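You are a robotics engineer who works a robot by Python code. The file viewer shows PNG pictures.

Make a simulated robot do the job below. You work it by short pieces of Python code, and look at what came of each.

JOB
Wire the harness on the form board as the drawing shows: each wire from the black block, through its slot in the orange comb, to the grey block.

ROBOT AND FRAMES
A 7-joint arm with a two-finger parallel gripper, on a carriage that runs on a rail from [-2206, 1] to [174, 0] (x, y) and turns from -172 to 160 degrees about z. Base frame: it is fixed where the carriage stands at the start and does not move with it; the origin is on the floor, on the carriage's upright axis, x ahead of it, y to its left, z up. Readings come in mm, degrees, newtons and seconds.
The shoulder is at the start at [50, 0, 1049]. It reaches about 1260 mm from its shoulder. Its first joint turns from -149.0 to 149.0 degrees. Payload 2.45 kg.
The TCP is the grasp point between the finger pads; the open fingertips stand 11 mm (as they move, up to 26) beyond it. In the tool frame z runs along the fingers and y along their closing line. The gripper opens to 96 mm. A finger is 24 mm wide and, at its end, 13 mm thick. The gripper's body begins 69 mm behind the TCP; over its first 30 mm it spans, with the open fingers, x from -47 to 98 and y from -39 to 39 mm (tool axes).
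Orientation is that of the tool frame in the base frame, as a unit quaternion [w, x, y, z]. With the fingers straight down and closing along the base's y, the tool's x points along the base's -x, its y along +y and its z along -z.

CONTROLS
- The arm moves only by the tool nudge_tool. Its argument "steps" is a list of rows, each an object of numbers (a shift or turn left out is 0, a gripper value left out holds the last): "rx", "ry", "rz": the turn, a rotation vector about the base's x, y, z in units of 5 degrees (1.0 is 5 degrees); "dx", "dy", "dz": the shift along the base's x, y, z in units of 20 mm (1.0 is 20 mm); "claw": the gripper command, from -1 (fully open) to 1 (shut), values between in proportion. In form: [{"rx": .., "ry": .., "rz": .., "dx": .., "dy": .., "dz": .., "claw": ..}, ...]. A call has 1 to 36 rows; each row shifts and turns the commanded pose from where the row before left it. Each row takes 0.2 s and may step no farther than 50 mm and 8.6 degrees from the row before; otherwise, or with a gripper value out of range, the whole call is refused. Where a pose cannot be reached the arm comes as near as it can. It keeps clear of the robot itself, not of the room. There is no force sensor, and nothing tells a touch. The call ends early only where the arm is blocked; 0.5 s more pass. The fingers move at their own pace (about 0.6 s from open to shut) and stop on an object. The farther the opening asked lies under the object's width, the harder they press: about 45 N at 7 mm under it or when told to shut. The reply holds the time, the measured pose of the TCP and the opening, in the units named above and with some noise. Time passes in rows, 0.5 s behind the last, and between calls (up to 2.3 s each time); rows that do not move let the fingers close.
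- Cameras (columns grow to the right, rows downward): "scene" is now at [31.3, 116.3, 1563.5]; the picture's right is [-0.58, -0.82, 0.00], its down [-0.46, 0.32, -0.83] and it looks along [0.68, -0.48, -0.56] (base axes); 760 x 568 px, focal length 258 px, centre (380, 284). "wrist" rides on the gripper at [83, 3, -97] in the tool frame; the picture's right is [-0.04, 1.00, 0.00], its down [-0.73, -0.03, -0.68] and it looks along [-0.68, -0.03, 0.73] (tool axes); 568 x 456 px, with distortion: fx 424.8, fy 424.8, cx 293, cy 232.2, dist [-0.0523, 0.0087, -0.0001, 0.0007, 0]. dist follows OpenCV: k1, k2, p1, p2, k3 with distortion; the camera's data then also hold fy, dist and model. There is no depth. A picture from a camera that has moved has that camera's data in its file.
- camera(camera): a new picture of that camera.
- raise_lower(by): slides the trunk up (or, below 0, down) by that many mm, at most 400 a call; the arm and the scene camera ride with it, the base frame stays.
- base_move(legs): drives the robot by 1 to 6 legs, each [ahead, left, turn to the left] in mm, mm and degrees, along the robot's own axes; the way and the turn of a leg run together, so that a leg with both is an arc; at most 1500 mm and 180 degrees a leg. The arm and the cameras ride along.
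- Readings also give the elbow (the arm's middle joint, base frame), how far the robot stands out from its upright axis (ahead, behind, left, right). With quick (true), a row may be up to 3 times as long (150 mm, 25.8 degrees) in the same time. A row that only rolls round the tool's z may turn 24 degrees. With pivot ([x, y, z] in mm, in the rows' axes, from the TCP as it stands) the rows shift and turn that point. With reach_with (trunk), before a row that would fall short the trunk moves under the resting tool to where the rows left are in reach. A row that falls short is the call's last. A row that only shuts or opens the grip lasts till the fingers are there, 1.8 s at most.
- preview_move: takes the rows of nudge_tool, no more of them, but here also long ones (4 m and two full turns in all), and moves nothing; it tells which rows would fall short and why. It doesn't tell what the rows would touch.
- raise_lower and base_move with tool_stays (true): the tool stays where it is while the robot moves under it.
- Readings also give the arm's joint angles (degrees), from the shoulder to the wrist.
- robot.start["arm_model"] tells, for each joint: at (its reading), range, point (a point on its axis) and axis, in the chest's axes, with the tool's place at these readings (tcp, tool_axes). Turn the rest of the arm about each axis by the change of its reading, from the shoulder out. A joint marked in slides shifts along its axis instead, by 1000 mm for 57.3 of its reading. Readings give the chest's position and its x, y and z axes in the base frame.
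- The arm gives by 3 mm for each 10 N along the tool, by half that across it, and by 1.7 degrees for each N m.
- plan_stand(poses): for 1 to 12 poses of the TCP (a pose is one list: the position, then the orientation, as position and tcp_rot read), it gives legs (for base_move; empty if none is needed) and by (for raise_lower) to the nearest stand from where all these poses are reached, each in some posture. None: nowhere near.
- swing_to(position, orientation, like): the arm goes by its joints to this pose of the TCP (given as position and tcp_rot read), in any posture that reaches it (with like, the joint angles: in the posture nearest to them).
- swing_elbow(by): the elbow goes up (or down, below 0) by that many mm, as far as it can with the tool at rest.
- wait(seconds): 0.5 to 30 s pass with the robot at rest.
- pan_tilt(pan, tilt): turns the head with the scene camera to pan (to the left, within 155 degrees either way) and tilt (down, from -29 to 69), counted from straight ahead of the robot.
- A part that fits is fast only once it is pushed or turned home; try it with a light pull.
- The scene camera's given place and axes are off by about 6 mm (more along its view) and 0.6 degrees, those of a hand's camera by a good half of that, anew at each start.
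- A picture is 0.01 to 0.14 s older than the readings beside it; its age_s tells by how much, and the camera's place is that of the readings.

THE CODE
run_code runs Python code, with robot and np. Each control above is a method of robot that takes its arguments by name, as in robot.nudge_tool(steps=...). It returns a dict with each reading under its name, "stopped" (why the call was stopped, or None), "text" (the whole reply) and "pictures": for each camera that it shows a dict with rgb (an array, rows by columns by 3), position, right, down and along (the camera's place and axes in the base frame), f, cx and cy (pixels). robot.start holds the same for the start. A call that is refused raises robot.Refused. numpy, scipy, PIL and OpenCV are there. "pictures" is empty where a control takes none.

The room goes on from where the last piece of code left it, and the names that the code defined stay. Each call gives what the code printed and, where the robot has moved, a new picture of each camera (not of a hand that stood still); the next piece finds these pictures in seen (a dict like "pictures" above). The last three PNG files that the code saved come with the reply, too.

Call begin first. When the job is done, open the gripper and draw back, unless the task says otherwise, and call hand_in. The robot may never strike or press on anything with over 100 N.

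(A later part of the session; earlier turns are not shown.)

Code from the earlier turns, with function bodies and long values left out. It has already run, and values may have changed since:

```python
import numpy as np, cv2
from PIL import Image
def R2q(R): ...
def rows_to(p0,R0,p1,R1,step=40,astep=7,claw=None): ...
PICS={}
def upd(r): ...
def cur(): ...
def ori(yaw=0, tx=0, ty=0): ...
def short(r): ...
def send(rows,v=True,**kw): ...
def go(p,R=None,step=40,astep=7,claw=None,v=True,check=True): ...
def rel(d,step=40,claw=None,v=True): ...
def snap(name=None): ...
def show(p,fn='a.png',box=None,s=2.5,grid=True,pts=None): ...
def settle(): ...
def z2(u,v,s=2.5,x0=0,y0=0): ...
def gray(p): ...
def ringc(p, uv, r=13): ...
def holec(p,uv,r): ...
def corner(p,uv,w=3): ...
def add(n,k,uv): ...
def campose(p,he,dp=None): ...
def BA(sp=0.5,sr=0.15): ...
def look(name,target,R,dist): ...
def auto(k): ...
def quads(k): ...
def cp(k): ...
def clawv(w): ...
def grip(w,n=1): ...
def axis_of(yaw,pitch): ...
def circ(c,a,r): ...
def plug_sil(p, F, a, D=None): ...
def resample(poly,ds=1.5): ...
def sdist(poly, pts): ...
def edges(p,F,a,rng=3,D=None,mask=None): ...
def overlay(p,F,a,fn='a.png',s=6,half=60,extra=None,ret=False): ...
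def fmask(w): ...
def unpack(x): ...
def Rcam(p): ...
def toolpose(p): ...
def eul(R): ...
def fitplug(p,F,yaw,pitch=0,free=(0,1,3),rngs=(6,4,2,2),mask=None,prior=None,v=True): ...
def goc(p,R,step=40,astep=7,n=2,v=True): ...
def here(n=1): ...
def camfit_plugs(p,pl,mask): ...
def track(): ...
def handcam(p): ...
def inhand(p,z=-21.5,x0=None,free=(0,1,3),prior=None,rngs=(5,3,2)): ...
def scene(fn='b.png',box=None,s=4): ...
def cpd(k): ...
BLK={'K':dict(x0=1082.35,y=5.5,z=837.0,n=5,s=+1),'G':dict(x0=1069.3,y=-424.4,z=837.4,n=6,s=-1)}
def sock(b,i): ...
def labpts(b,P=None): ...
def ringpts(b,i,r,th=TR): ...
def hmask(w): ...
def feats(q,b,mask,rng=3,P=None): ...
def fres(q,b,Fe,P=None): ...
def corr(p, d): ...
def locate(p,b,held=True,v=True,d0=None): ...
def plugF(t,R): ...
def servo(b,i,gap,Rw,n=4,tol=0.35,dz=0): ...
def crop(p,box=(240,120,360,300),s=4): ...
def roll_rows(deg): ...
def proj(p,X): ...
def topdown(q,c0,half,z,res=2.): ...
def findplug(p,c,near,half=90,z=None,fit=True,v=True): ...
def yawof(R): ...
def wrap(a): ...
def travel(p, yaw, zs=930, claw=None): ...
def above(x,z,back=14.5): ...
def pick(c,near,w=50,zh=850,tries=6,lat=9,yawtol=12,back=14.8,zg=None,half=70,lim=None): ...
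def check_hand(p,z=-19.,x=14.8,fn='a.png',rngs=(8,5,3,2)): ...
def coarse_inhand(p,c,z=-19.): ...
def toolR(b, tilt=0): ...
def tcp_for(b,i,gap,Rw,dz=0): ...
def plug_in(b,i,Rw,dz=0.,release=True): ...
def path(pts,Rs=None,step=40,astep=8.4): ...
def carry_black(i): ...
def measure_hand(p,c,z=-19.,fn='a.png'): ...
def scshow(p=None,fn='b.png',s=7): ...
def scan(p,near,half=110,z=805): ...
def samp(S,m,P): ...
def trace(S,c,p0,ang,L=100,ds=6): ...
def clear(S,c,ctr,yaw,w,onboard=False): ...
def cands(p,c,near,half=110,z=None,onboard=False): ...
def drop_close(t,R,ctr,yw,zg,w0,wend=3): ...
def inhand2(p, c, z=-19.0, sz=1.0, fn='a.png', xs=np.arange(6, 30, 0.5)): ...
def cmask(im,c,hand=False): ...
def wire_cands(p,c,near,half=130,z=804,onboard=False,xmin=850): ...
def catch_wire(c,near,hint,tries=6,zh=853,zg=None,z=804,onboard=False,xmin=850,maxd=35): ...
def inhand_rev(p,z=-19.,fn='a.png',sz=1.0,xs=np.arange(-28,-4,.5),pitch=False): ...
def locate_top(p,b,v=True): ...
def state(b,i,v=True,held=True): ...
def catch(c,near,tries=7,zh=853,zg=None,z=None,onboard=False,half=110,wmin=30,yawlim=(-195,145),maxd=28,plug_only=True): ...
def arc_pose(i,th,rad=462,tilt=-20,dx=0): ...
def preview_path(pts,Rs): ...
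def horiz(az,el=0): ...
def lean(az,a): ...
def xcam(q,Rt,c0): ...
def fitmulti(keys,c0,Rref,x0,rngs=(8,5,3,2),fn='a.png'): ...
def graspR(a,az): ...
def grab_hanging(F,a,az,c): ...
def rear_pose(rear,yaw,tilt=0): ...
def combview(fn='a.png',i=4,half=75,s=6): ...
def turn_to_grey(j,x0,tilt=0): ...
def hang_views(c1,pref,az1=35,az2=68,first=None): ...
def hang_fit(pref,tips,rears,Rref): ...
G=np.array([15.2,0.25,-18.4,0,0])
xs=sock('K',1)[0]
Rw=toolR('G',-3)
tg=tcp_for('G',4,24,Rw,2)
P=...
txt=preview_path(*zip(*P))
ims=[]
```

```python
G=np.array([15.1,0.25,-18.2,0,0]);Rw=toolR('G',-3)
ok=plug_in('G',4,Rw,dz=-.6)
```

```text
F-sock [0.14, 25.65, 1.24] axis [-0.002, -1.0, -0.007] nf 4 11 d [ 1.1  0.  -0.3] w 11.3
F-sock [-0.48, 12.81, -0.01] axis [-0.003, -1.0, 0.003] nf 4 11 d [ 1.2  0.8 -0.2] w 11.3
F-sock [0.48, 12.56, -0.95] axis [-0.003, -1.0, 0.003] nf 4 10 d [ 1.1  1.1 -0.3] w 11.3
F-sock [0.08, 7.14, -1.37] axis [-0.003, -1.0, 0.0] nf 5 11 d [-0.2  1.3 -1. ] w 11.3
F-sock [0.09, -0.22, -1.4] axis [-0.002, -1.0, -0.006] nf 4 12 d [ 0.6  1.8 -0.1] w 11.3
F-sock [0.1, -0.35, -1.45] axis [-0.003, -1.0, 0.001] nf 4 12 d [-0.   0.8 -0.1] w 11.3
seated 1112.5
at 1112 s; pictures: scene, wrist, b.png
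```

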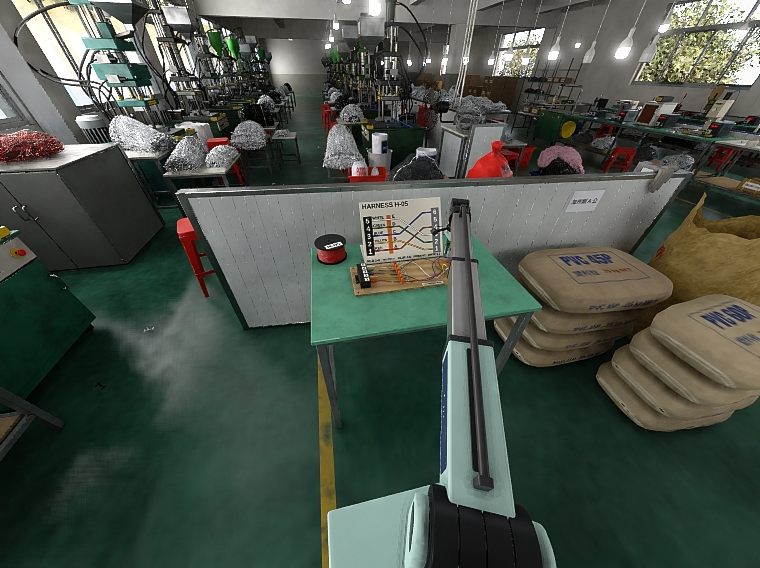

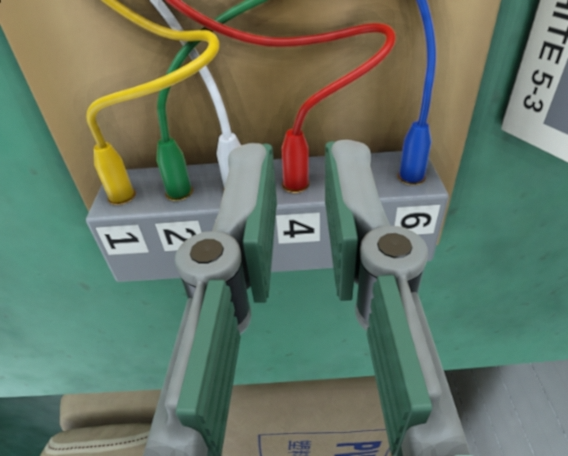

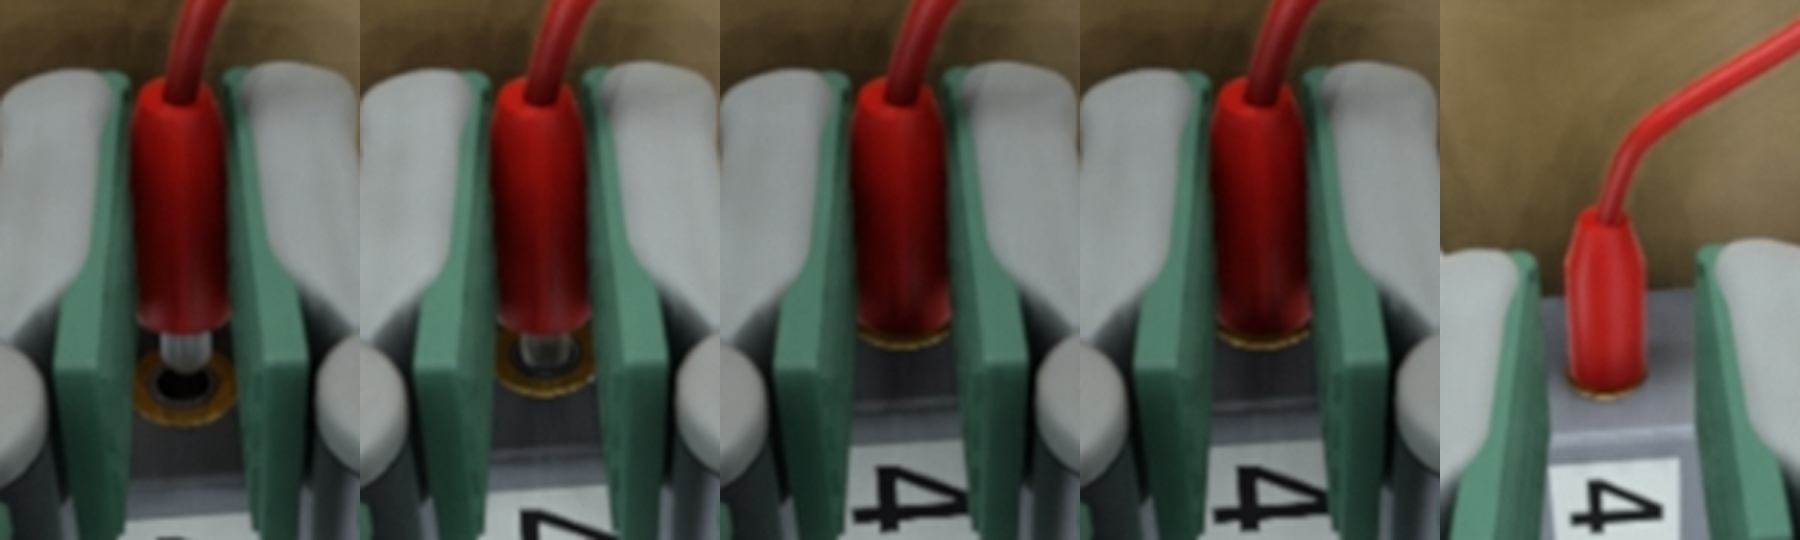

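```python
t,R=cur()
path([[1135,-390,950]],[ori(-90,ty=-3)],step=25,);send([dict(claw=-1.0)],v=False)
P=[([1135,-450,925],ori(-90,tx=25,ty=-4))]
txt=preview_path(*zip(*P));print(txt)
if 'every row' in txt:
    path(*zip(*P),step=20);settle();p=snap('ig');show(p,'a.png',box=(60,0,520,230),s=3.6)
P=[([1135,-250,980],ori(-90,ty=-4)),([1135,-95,915],ori(-90,ty=-4))]
txt=preview_path(*zip(*P));print(txt)
if 'every row' in txt:
    path(*zip(*P),step=25);settle();p=snap('ic1');show(p,'b.png',s=2.5)
```

```text
pos [1135.9, -390.2, 950.2] q [0.017, 0.704, 0.71, 0.022] w 16.6 j [23.5, 96.9, 15.2, 15.2, 1.5, -94.3, 66.3] stopped None
every row is in reach
pos [1135.0, -449.7, 924.9] q [-0.129, 0.686, 0.695, 0.175] w 96.0 j [31.0, 94.1, 17.0, 17.0, 23.7, -103.2, 61.8] stopped None
every row is in reach
pos [1135.8, -96.3, 915.0] q [0.025, 0.707, 0.706, 0.025] w 96.0 j [6.1, 95.3, 12.8, 12.8, 0.4, -91.3, 84.0] stopped None
at 1121 s; pictures: scene, wrist, a.png, b.png
```

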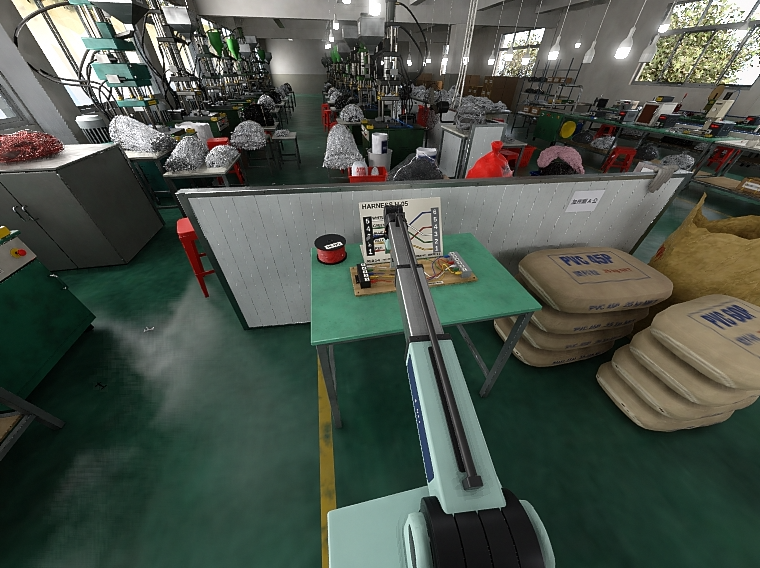

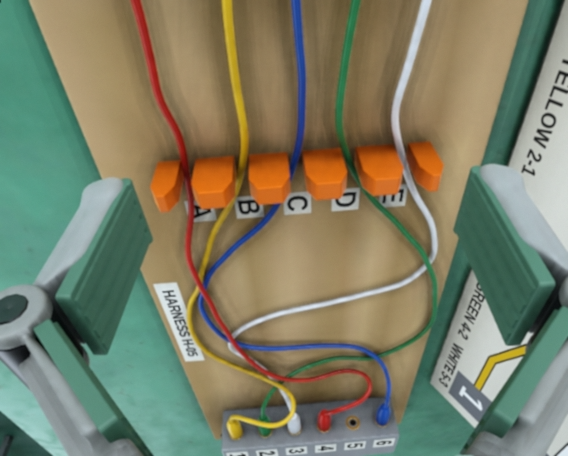

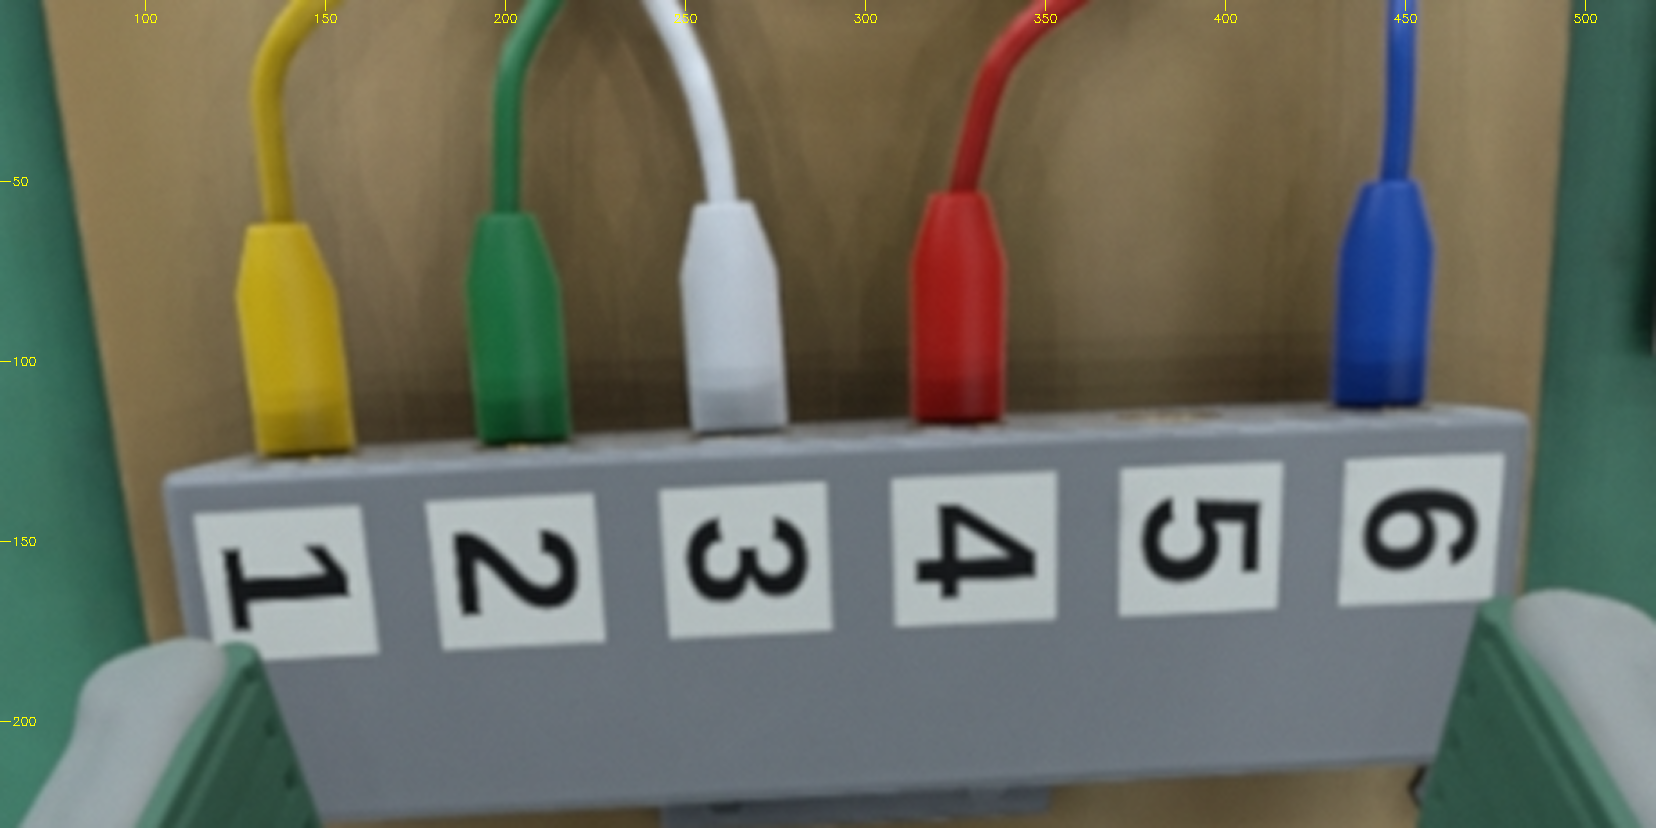

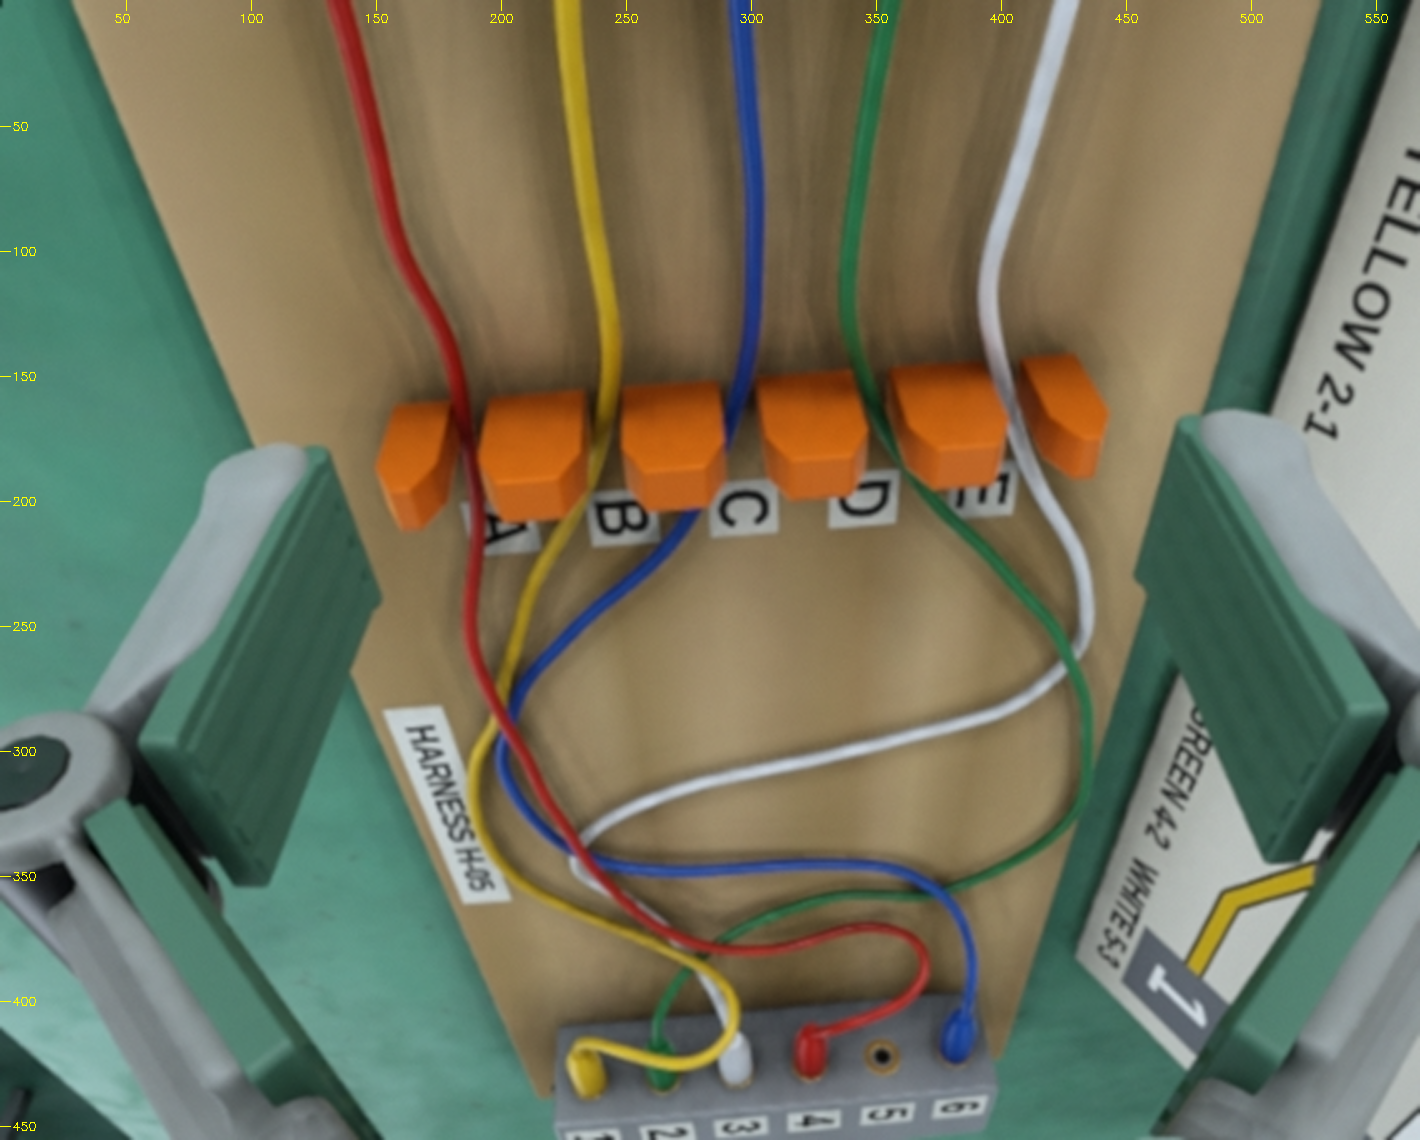

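```python
P=[([1100,-80,970],ori(-45)),([1080,-40,970],ori(30)),([1120,10,960],ori(90,tx=-10)),([1135,35,925],ori(90,tx=-25,ty=-3))]
txt=preview_path(*zip(*P));print(txt)
if 'every row' in txt:
    path(*zip(*P),step=25);settle();p=snap('ik');show(p,'a.png',box=(60,0,520,230),s=3.6)
P=[([1100,-20,975],ori(80)),([1020,-130,960],ori(35)),([1010,-160,885],ori(20))]
txt=preview_path(*zip(*P));print(txt)
if 'every row' in txt:
    path(*zip(*P),step=25);settle();p=snap('ic2');q=cp(p)
    pts=[[sock('K',i)[0],-140,z] for i in range(1,6) for z in (816,)]
    show(p,'b.png',s=2.5)
```

```text
every row is in reach
pos [1135.0, 34.3, 925.3] q [-0.132, -0.686, 0.694, -0.172] w 96.0 j [-7.9, 94.7, 13.0, 13.0, -25.1, -94.7, -83.6] stopped None
every row is in reach
pos [1009.9, -159.4, 885.9] q [-0.004, -0.175, 0.985, 0.001] w 96.0 j [11.4, 93.9, 9.9, 9.9, 0.0, -94.3, -31.5] stopped None
at 1130 s; pictures: scene, wrist, a.png, b.png
```

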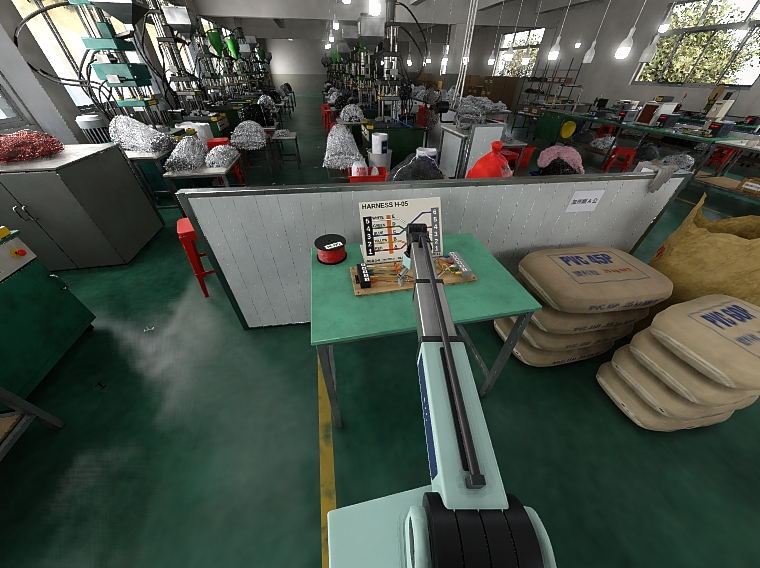

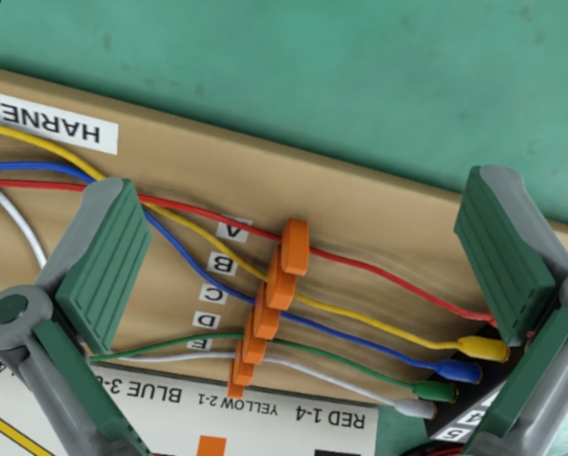

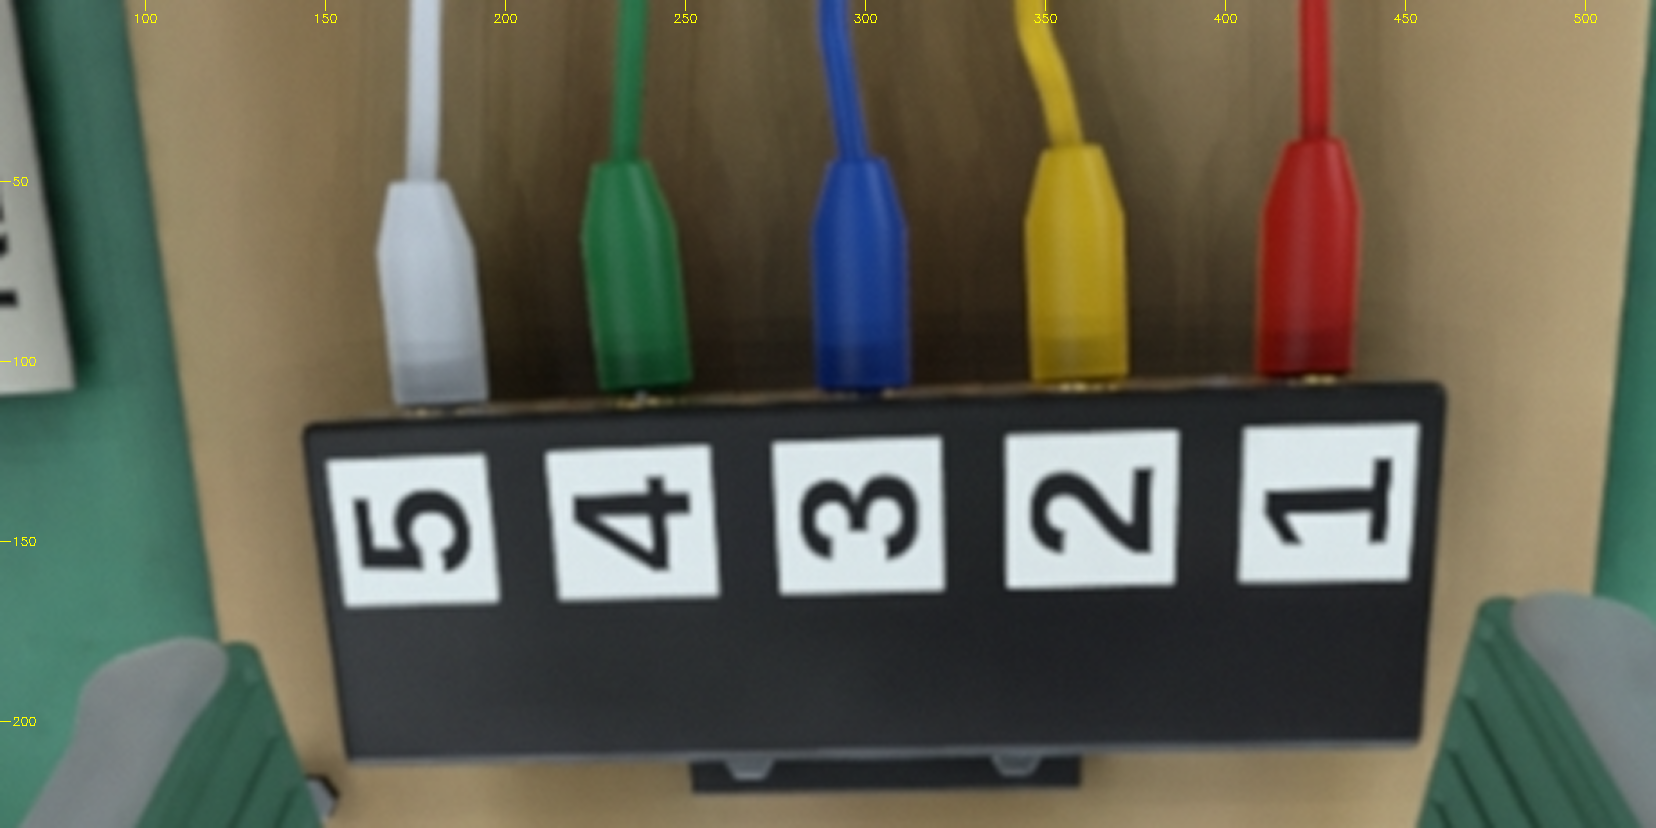

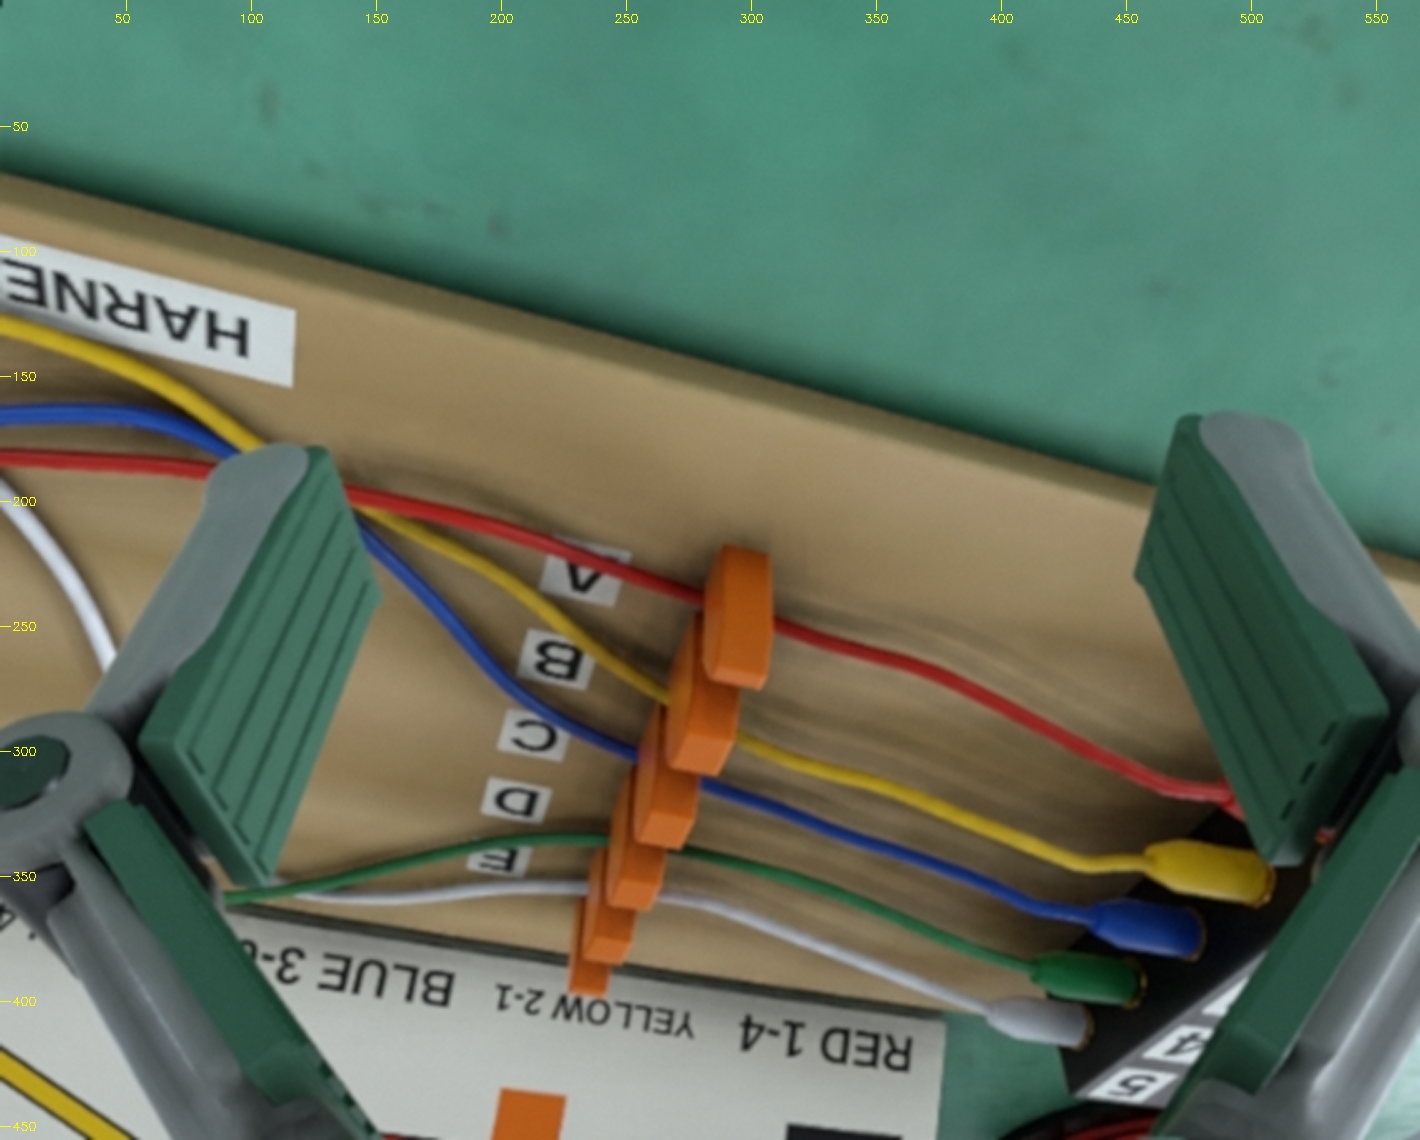

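```python
for k,b,ids in(('ik','K',[1,2,3,4,5]),('ig','G',[1,2,3,4,6])):
    p=PICS[k];t,R,q,d,Fe=locate_top(p,b,v=True)
    for i in ids:
        x=fitplug(q,sock(b,i),90*BLK[b]['s'],0,free=(0,1,2,3),prior=[2,3,1,3,3],rngs=(4,2,2),v=False)
        print(b,i,np.round(x[:3]-sock(b,i),2).tolist(),round(x[3],1))
show(PICS['ik'],'a.png',box=(155,85,455,130),s=6)
```

```text
loc [0.19, 0.13, -2.16, 0.0, -0.01, -0.13] corners 20 rms 0.61
K 1 [0.15, -0.45, -2.37] 88.6
K 2 [1.01, 0.2, 9.99] 92.5
K 3 [-0.66, 0.3, 9.57] 90.0
K 4 [-1.34, -0.93, 8.34] 92.5
K 5 [-3.48, 0.4, 10.18] 90.1
loc [1.02, 1.25, 0.56, 0.01, -0.01, -0.09] corners 23 rms 0.53
G 1 [1.87, 0.43, 6.36] -89.8
G 2 [0.31, 0.23, 0.36] -90.1
G 3 [0.0, 0.33, 7.5] -89.0
G 4 [-0.54, 0.29, 4.63] -90.7
G 6 [0.37, 0.31, -1.57] -90.6
at 1130 s; pictures: a.png
```

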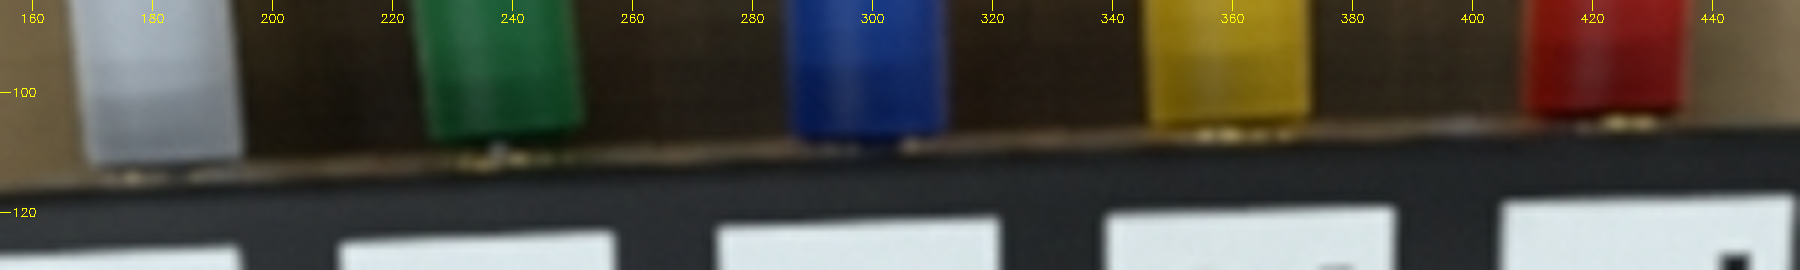

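```python
G=np.array([15.2,0.3,-19.0,0,0]);Rw=toolR('K')
t,R=cur();tg=tcp_for('K',4,1.0,Rw,24)
P=[([1010,-160,950],ori(20)),([1130,-60,950],ori(80)),(tg+[0,0,25],Rw)]
txt=preview_path(*zip(*P));print(txt)
if 'every row' in txt:
    path(*zip(*P),step=25);send([dict(claw=clawv(15.6))]);goc(tg,Rw,step=10,n=1)
    e,t,R,p=servo('K',4,1.0,Rw,n=5,tol=.35,dz=16)
    show(p,'a.png',box=(150,80,450,330),s=4)
```

```text
every row is in reach
pos [1167.3, -11.4, 904.2] q [0.001, -0.705, 0.709, 0.003] w 96.0 j [0.8, 94.5, 14.0, 14.0, 0.3, -94.7, -90.4] stopped None
pos [1168.3, -11.4, 903.4] q [0.002, -0.706, 0.709, 0.003] w 15.2 j [0.7, 94.5, 14.0, 14.0, 0.4, -94.6, -90.5] stopped None
F-sock [0.54, -0.61, 23.67] axis [0.006, 1.0, -0.004] nf 2 9 d [-0.7 -0.1 -0.5] w 15.4
F-sock [0.31, -0.49, 15.77] axis [-0.002, 1.0, 0.006] nf 2 7 d [-0.2  1.  -0.9] w 15.4
at 1137 s; pictures: scene, wrist, a.png
```

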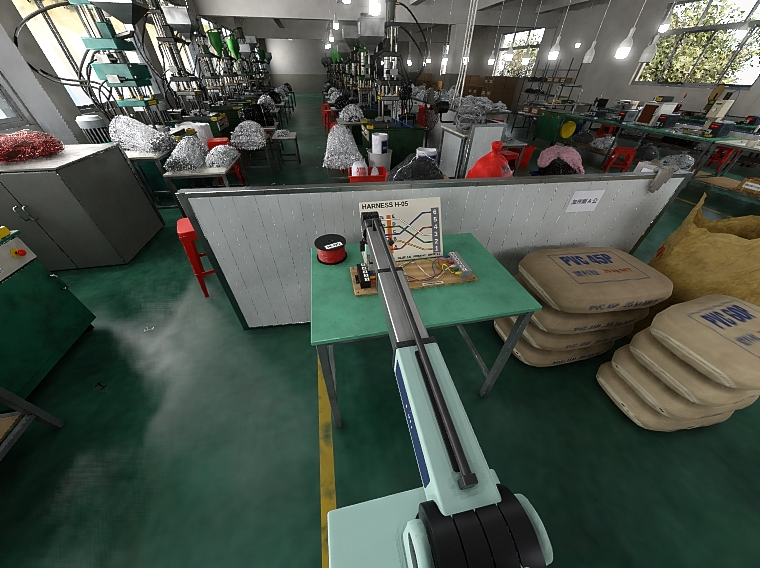

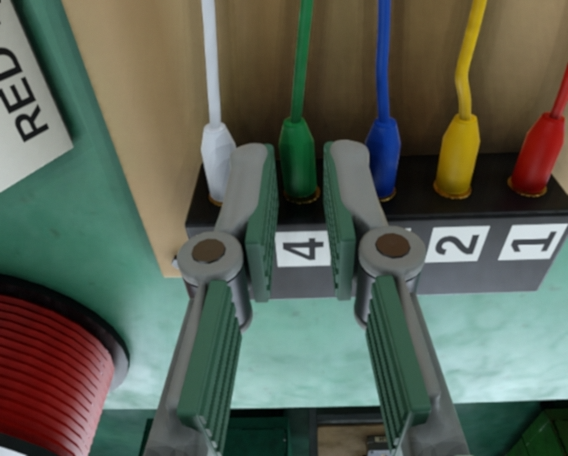

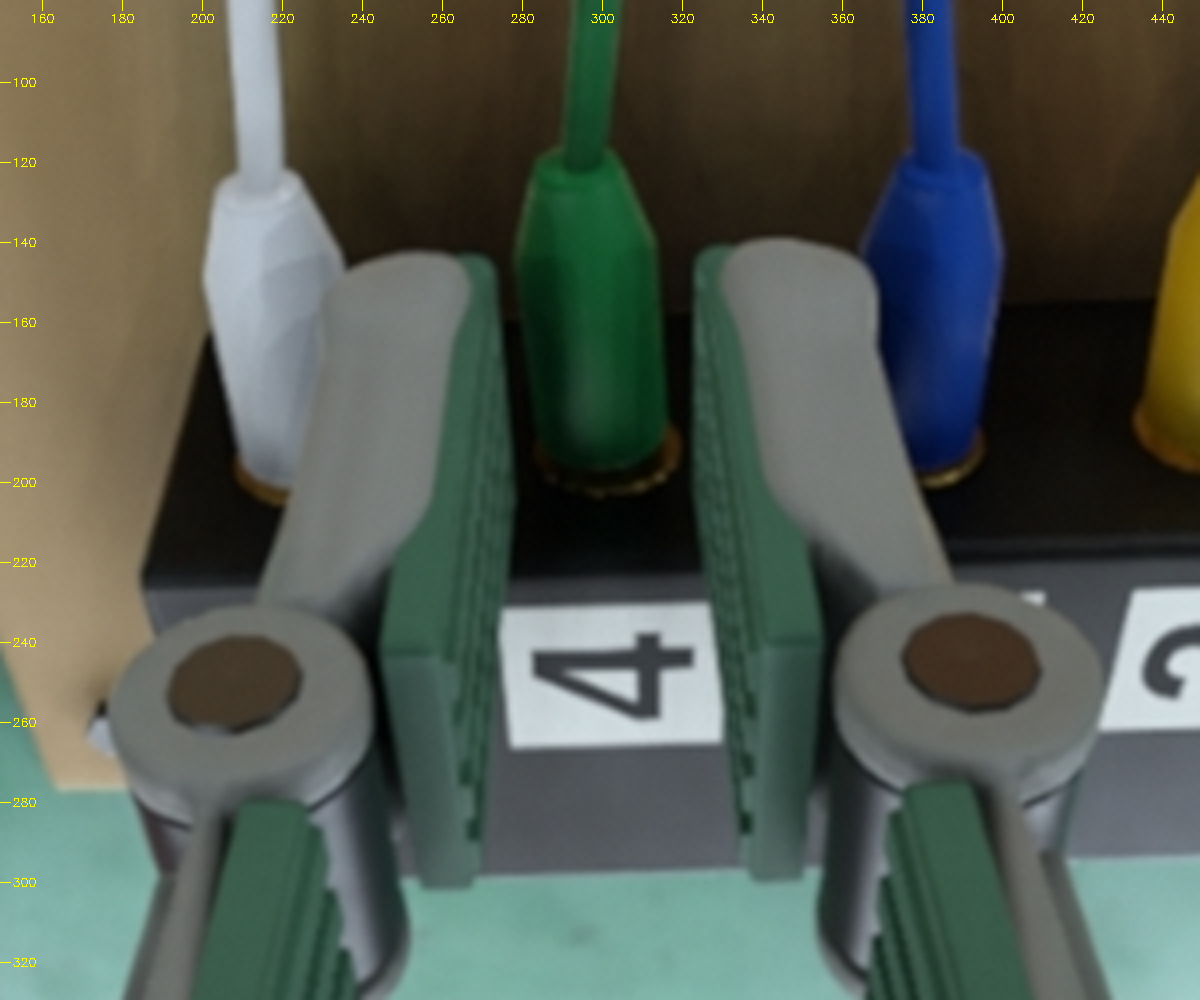

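```python
rel([0,-0.5,-8],step=3,v=False);e,t,R,p1=state('K',4)
rel([0.2-e[0],0,-0.2-e[2]],step=3,v=False);e,t,R,p2=state('K',4)
Image.fromarray(np.hstack([crop(p1,(200,100,400,280),s=4),crop(p2,(200,100,400,280),s=4)])).save('a.png')
```

```text
F-sock [0.01, -1.17, 8.42] axis [-0.003, 1.0, 0.003] nf 2 6 d [-1.2  1.  -0.8] w 15.4
F-sock [0.13, -0.92, -1.26] axis [-0.006, 1.0, 0.003] nf 2 5 d [-0.1  1.5 -0.6] w 15.4
at 1139 s; pictures: scene, wrist, a.png
```

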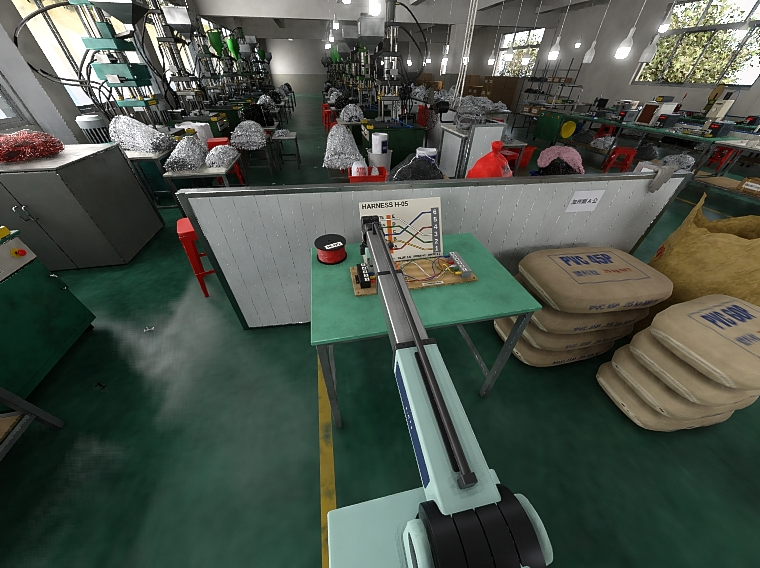

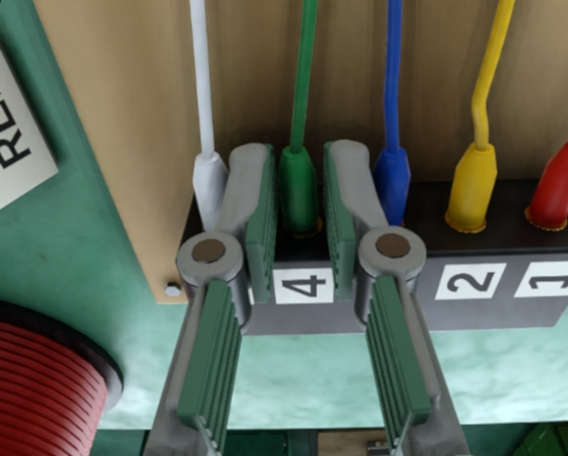

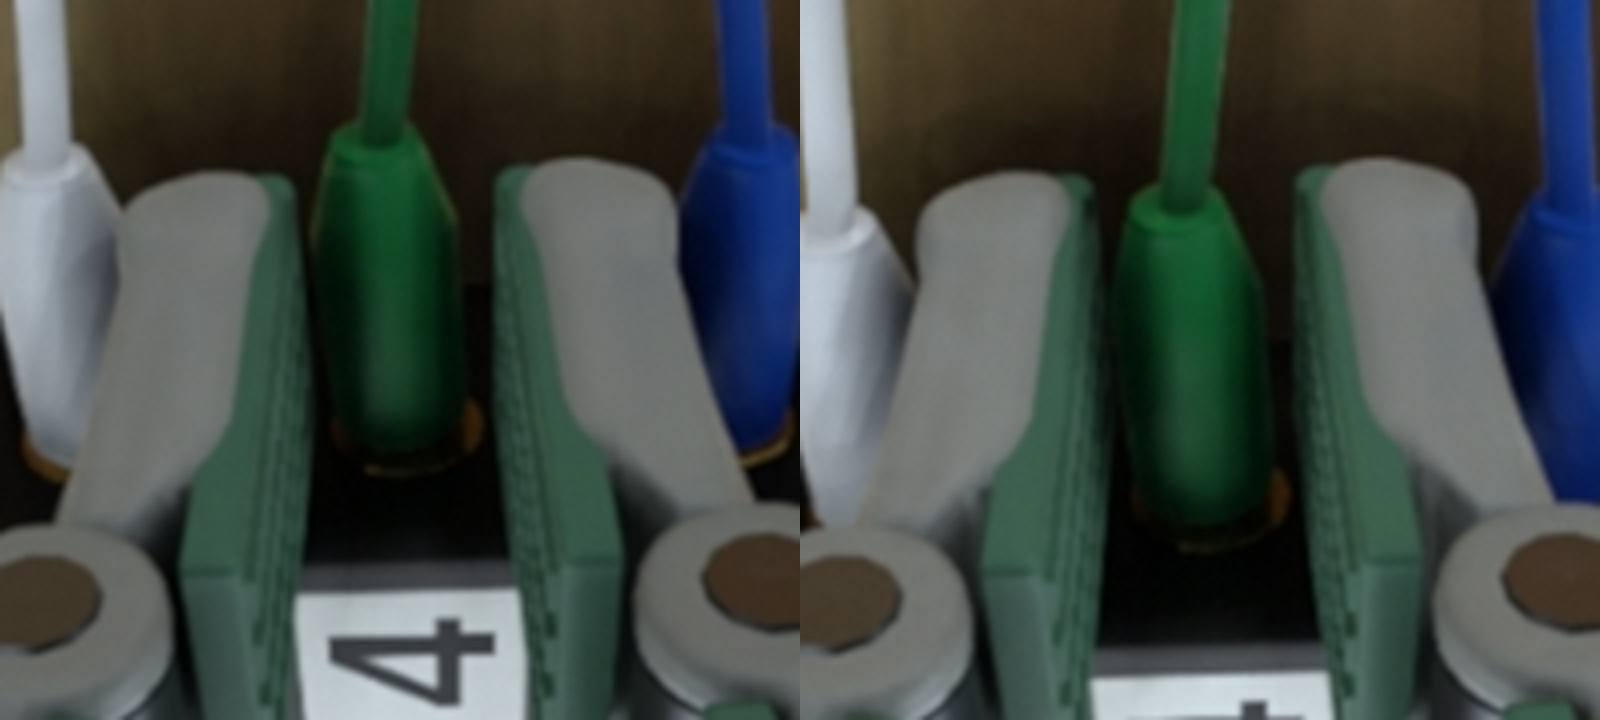

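```python
send([dict(claw=clawv(11)),dict(claw=clawv(3)),dict(claw=clawv(3))],v=False)
e0,t,R,p0=state('K',4)
rel([0,6.5,0],step=1.7,v=False);e1,t,R,p1=state('K',4)
back=6.5-max(e1[1]-e0[1],0)+1.2;print(back)
rel([0,-back,0],step=2.5,v=False);e2,t,R,p2=state('K',4)
Image.fromarray(np.hstack([crop(p,(250,120,350,280),s=6) for p in(p0,p1,p2)])).save('a.png')
```

```text
F-sock [-0.0, -1.13, -1.41] axis [-0.005, 1.0, 0.003] nf 2 7 d [-0.   1.3 -0.7] w 11.1
F-sock [0.03, -1.31, -1.23] axis [-0.001, 1.0, -0.002] nf 2 7 d [-1.   1.3 -0.7] w 11.1
7.7
F-sock [-0.02, -0.28, -1.43] axis [-0.005, 1.0, 0.004] nf 2 7 d [-0.4 -0.2 -0. ] w 11.1
at 1142 s; pictures: scene, wrist, a.png
```

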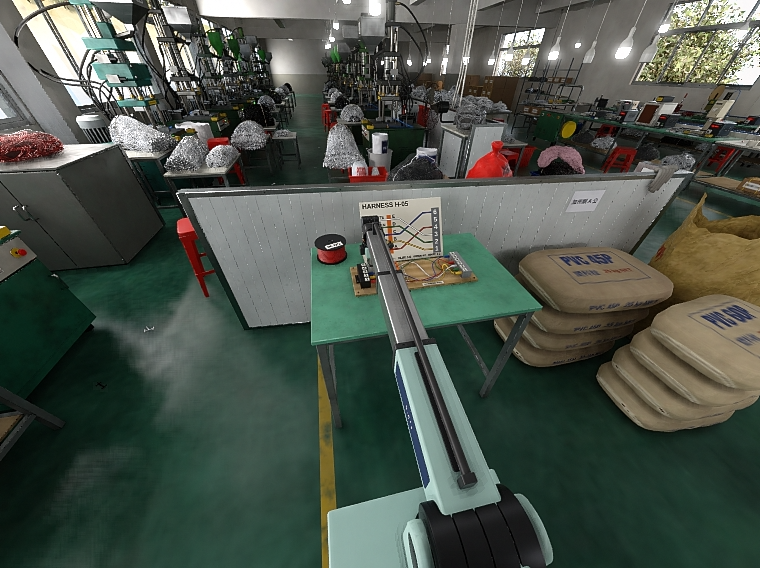

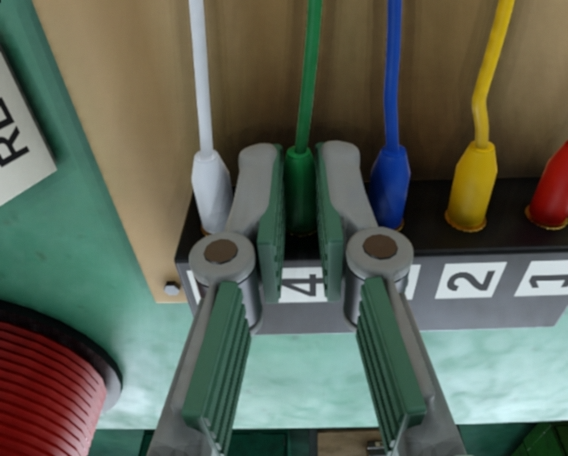

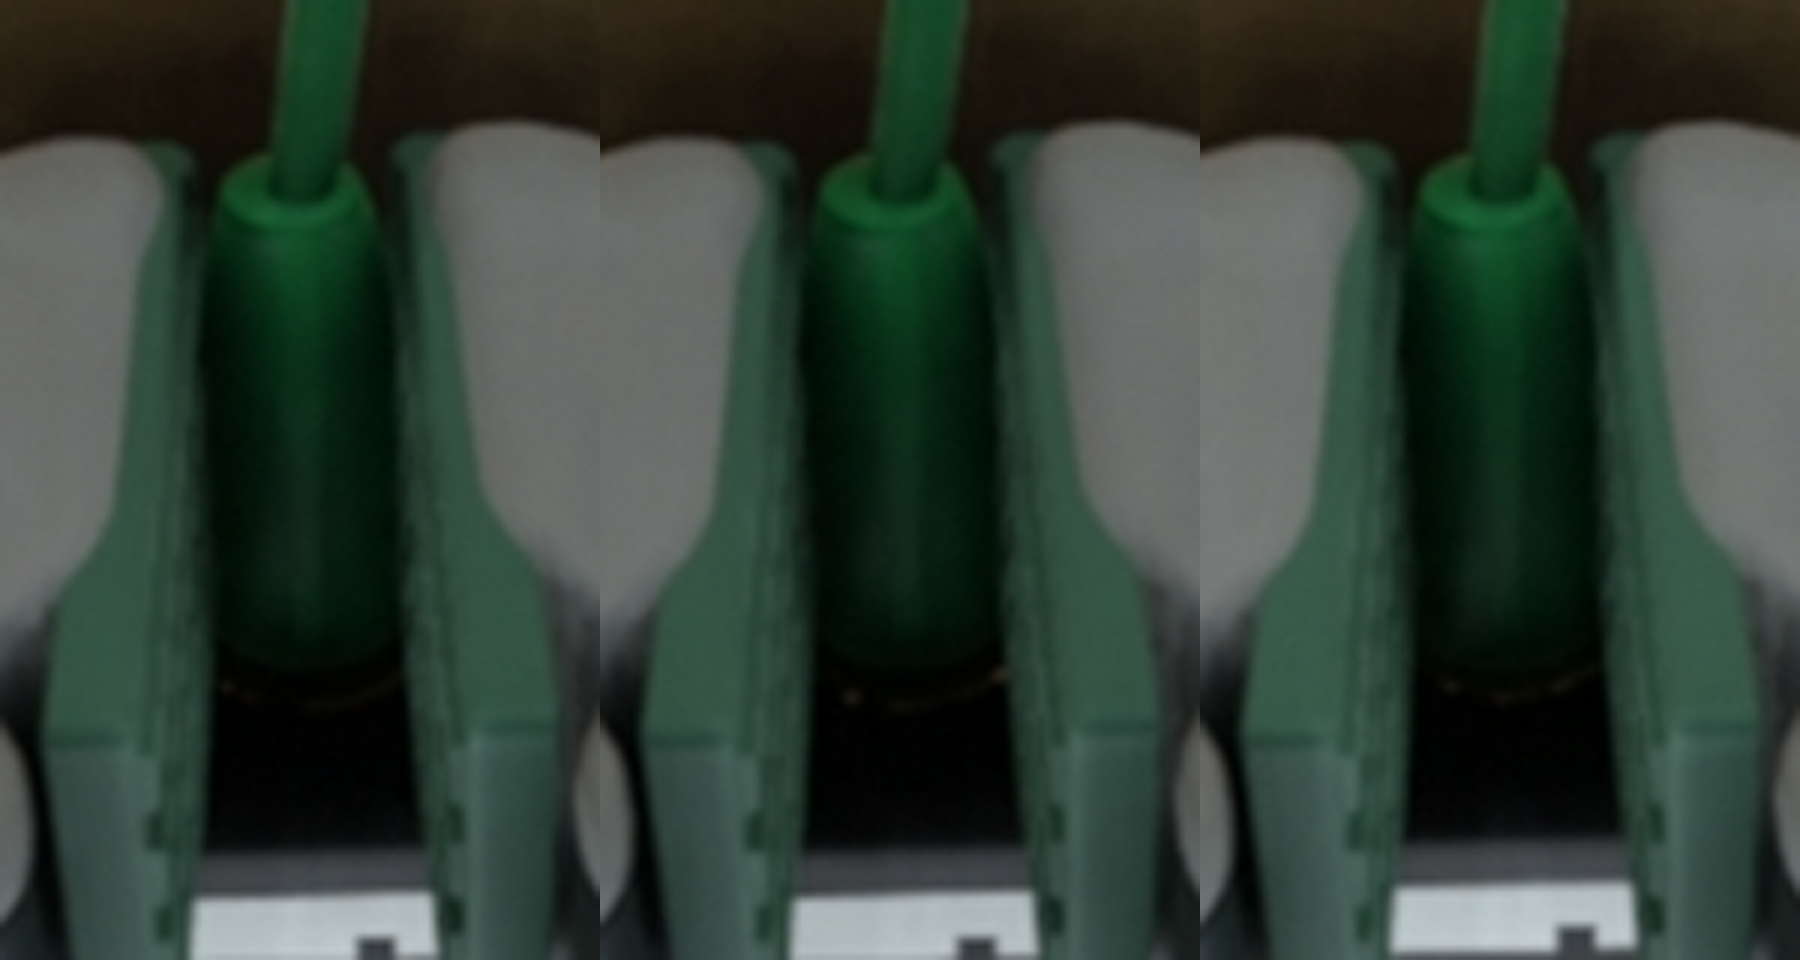

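```python
e,t,R,p0=state('K',4)
rel([0,6.5,0],step=1.7,v=False);settle();e1,t,R,p1=state('K',4)
rel([0,-5.7,0],step=2.5,v=False);settle();e2,t,R,p2=state('K',4)
rel([0,1.3,0],v=False);e3,t,R,p3=state('K',4)
Image.fromarray(np.hstack([crop(p,(260,190,340,280),s=5) for p in(p0,p1,p2,p3)])).save('a.png')
```

```text
F-sock [-0.06, -0.16, -1.51] axis [-0.005, 1.0, 0.004] nf 2 7 d [-0.5 -0.1 -0.2] w 11.1
F-sock [0.0, -0.44, -1.29] axis [-0.001, 1.0, -0.003] nf 2 7 d [-1.5  1.  -0.8] w 11.1
F-sock [-0.01, -0.28, -1.38] axis [-0.004, 1.0, 0.007] nf 2 7 d [-0.9  1.4 -1.6] w 11.1
F-sock [0.05, -0.38, -1.28] axis [-0.004, 1.0, 0.007] nf 2 7 d [-0.9  1.3 -1.5] w 11.1
at 1146 s; pictures: scene, wrist, a.png
```

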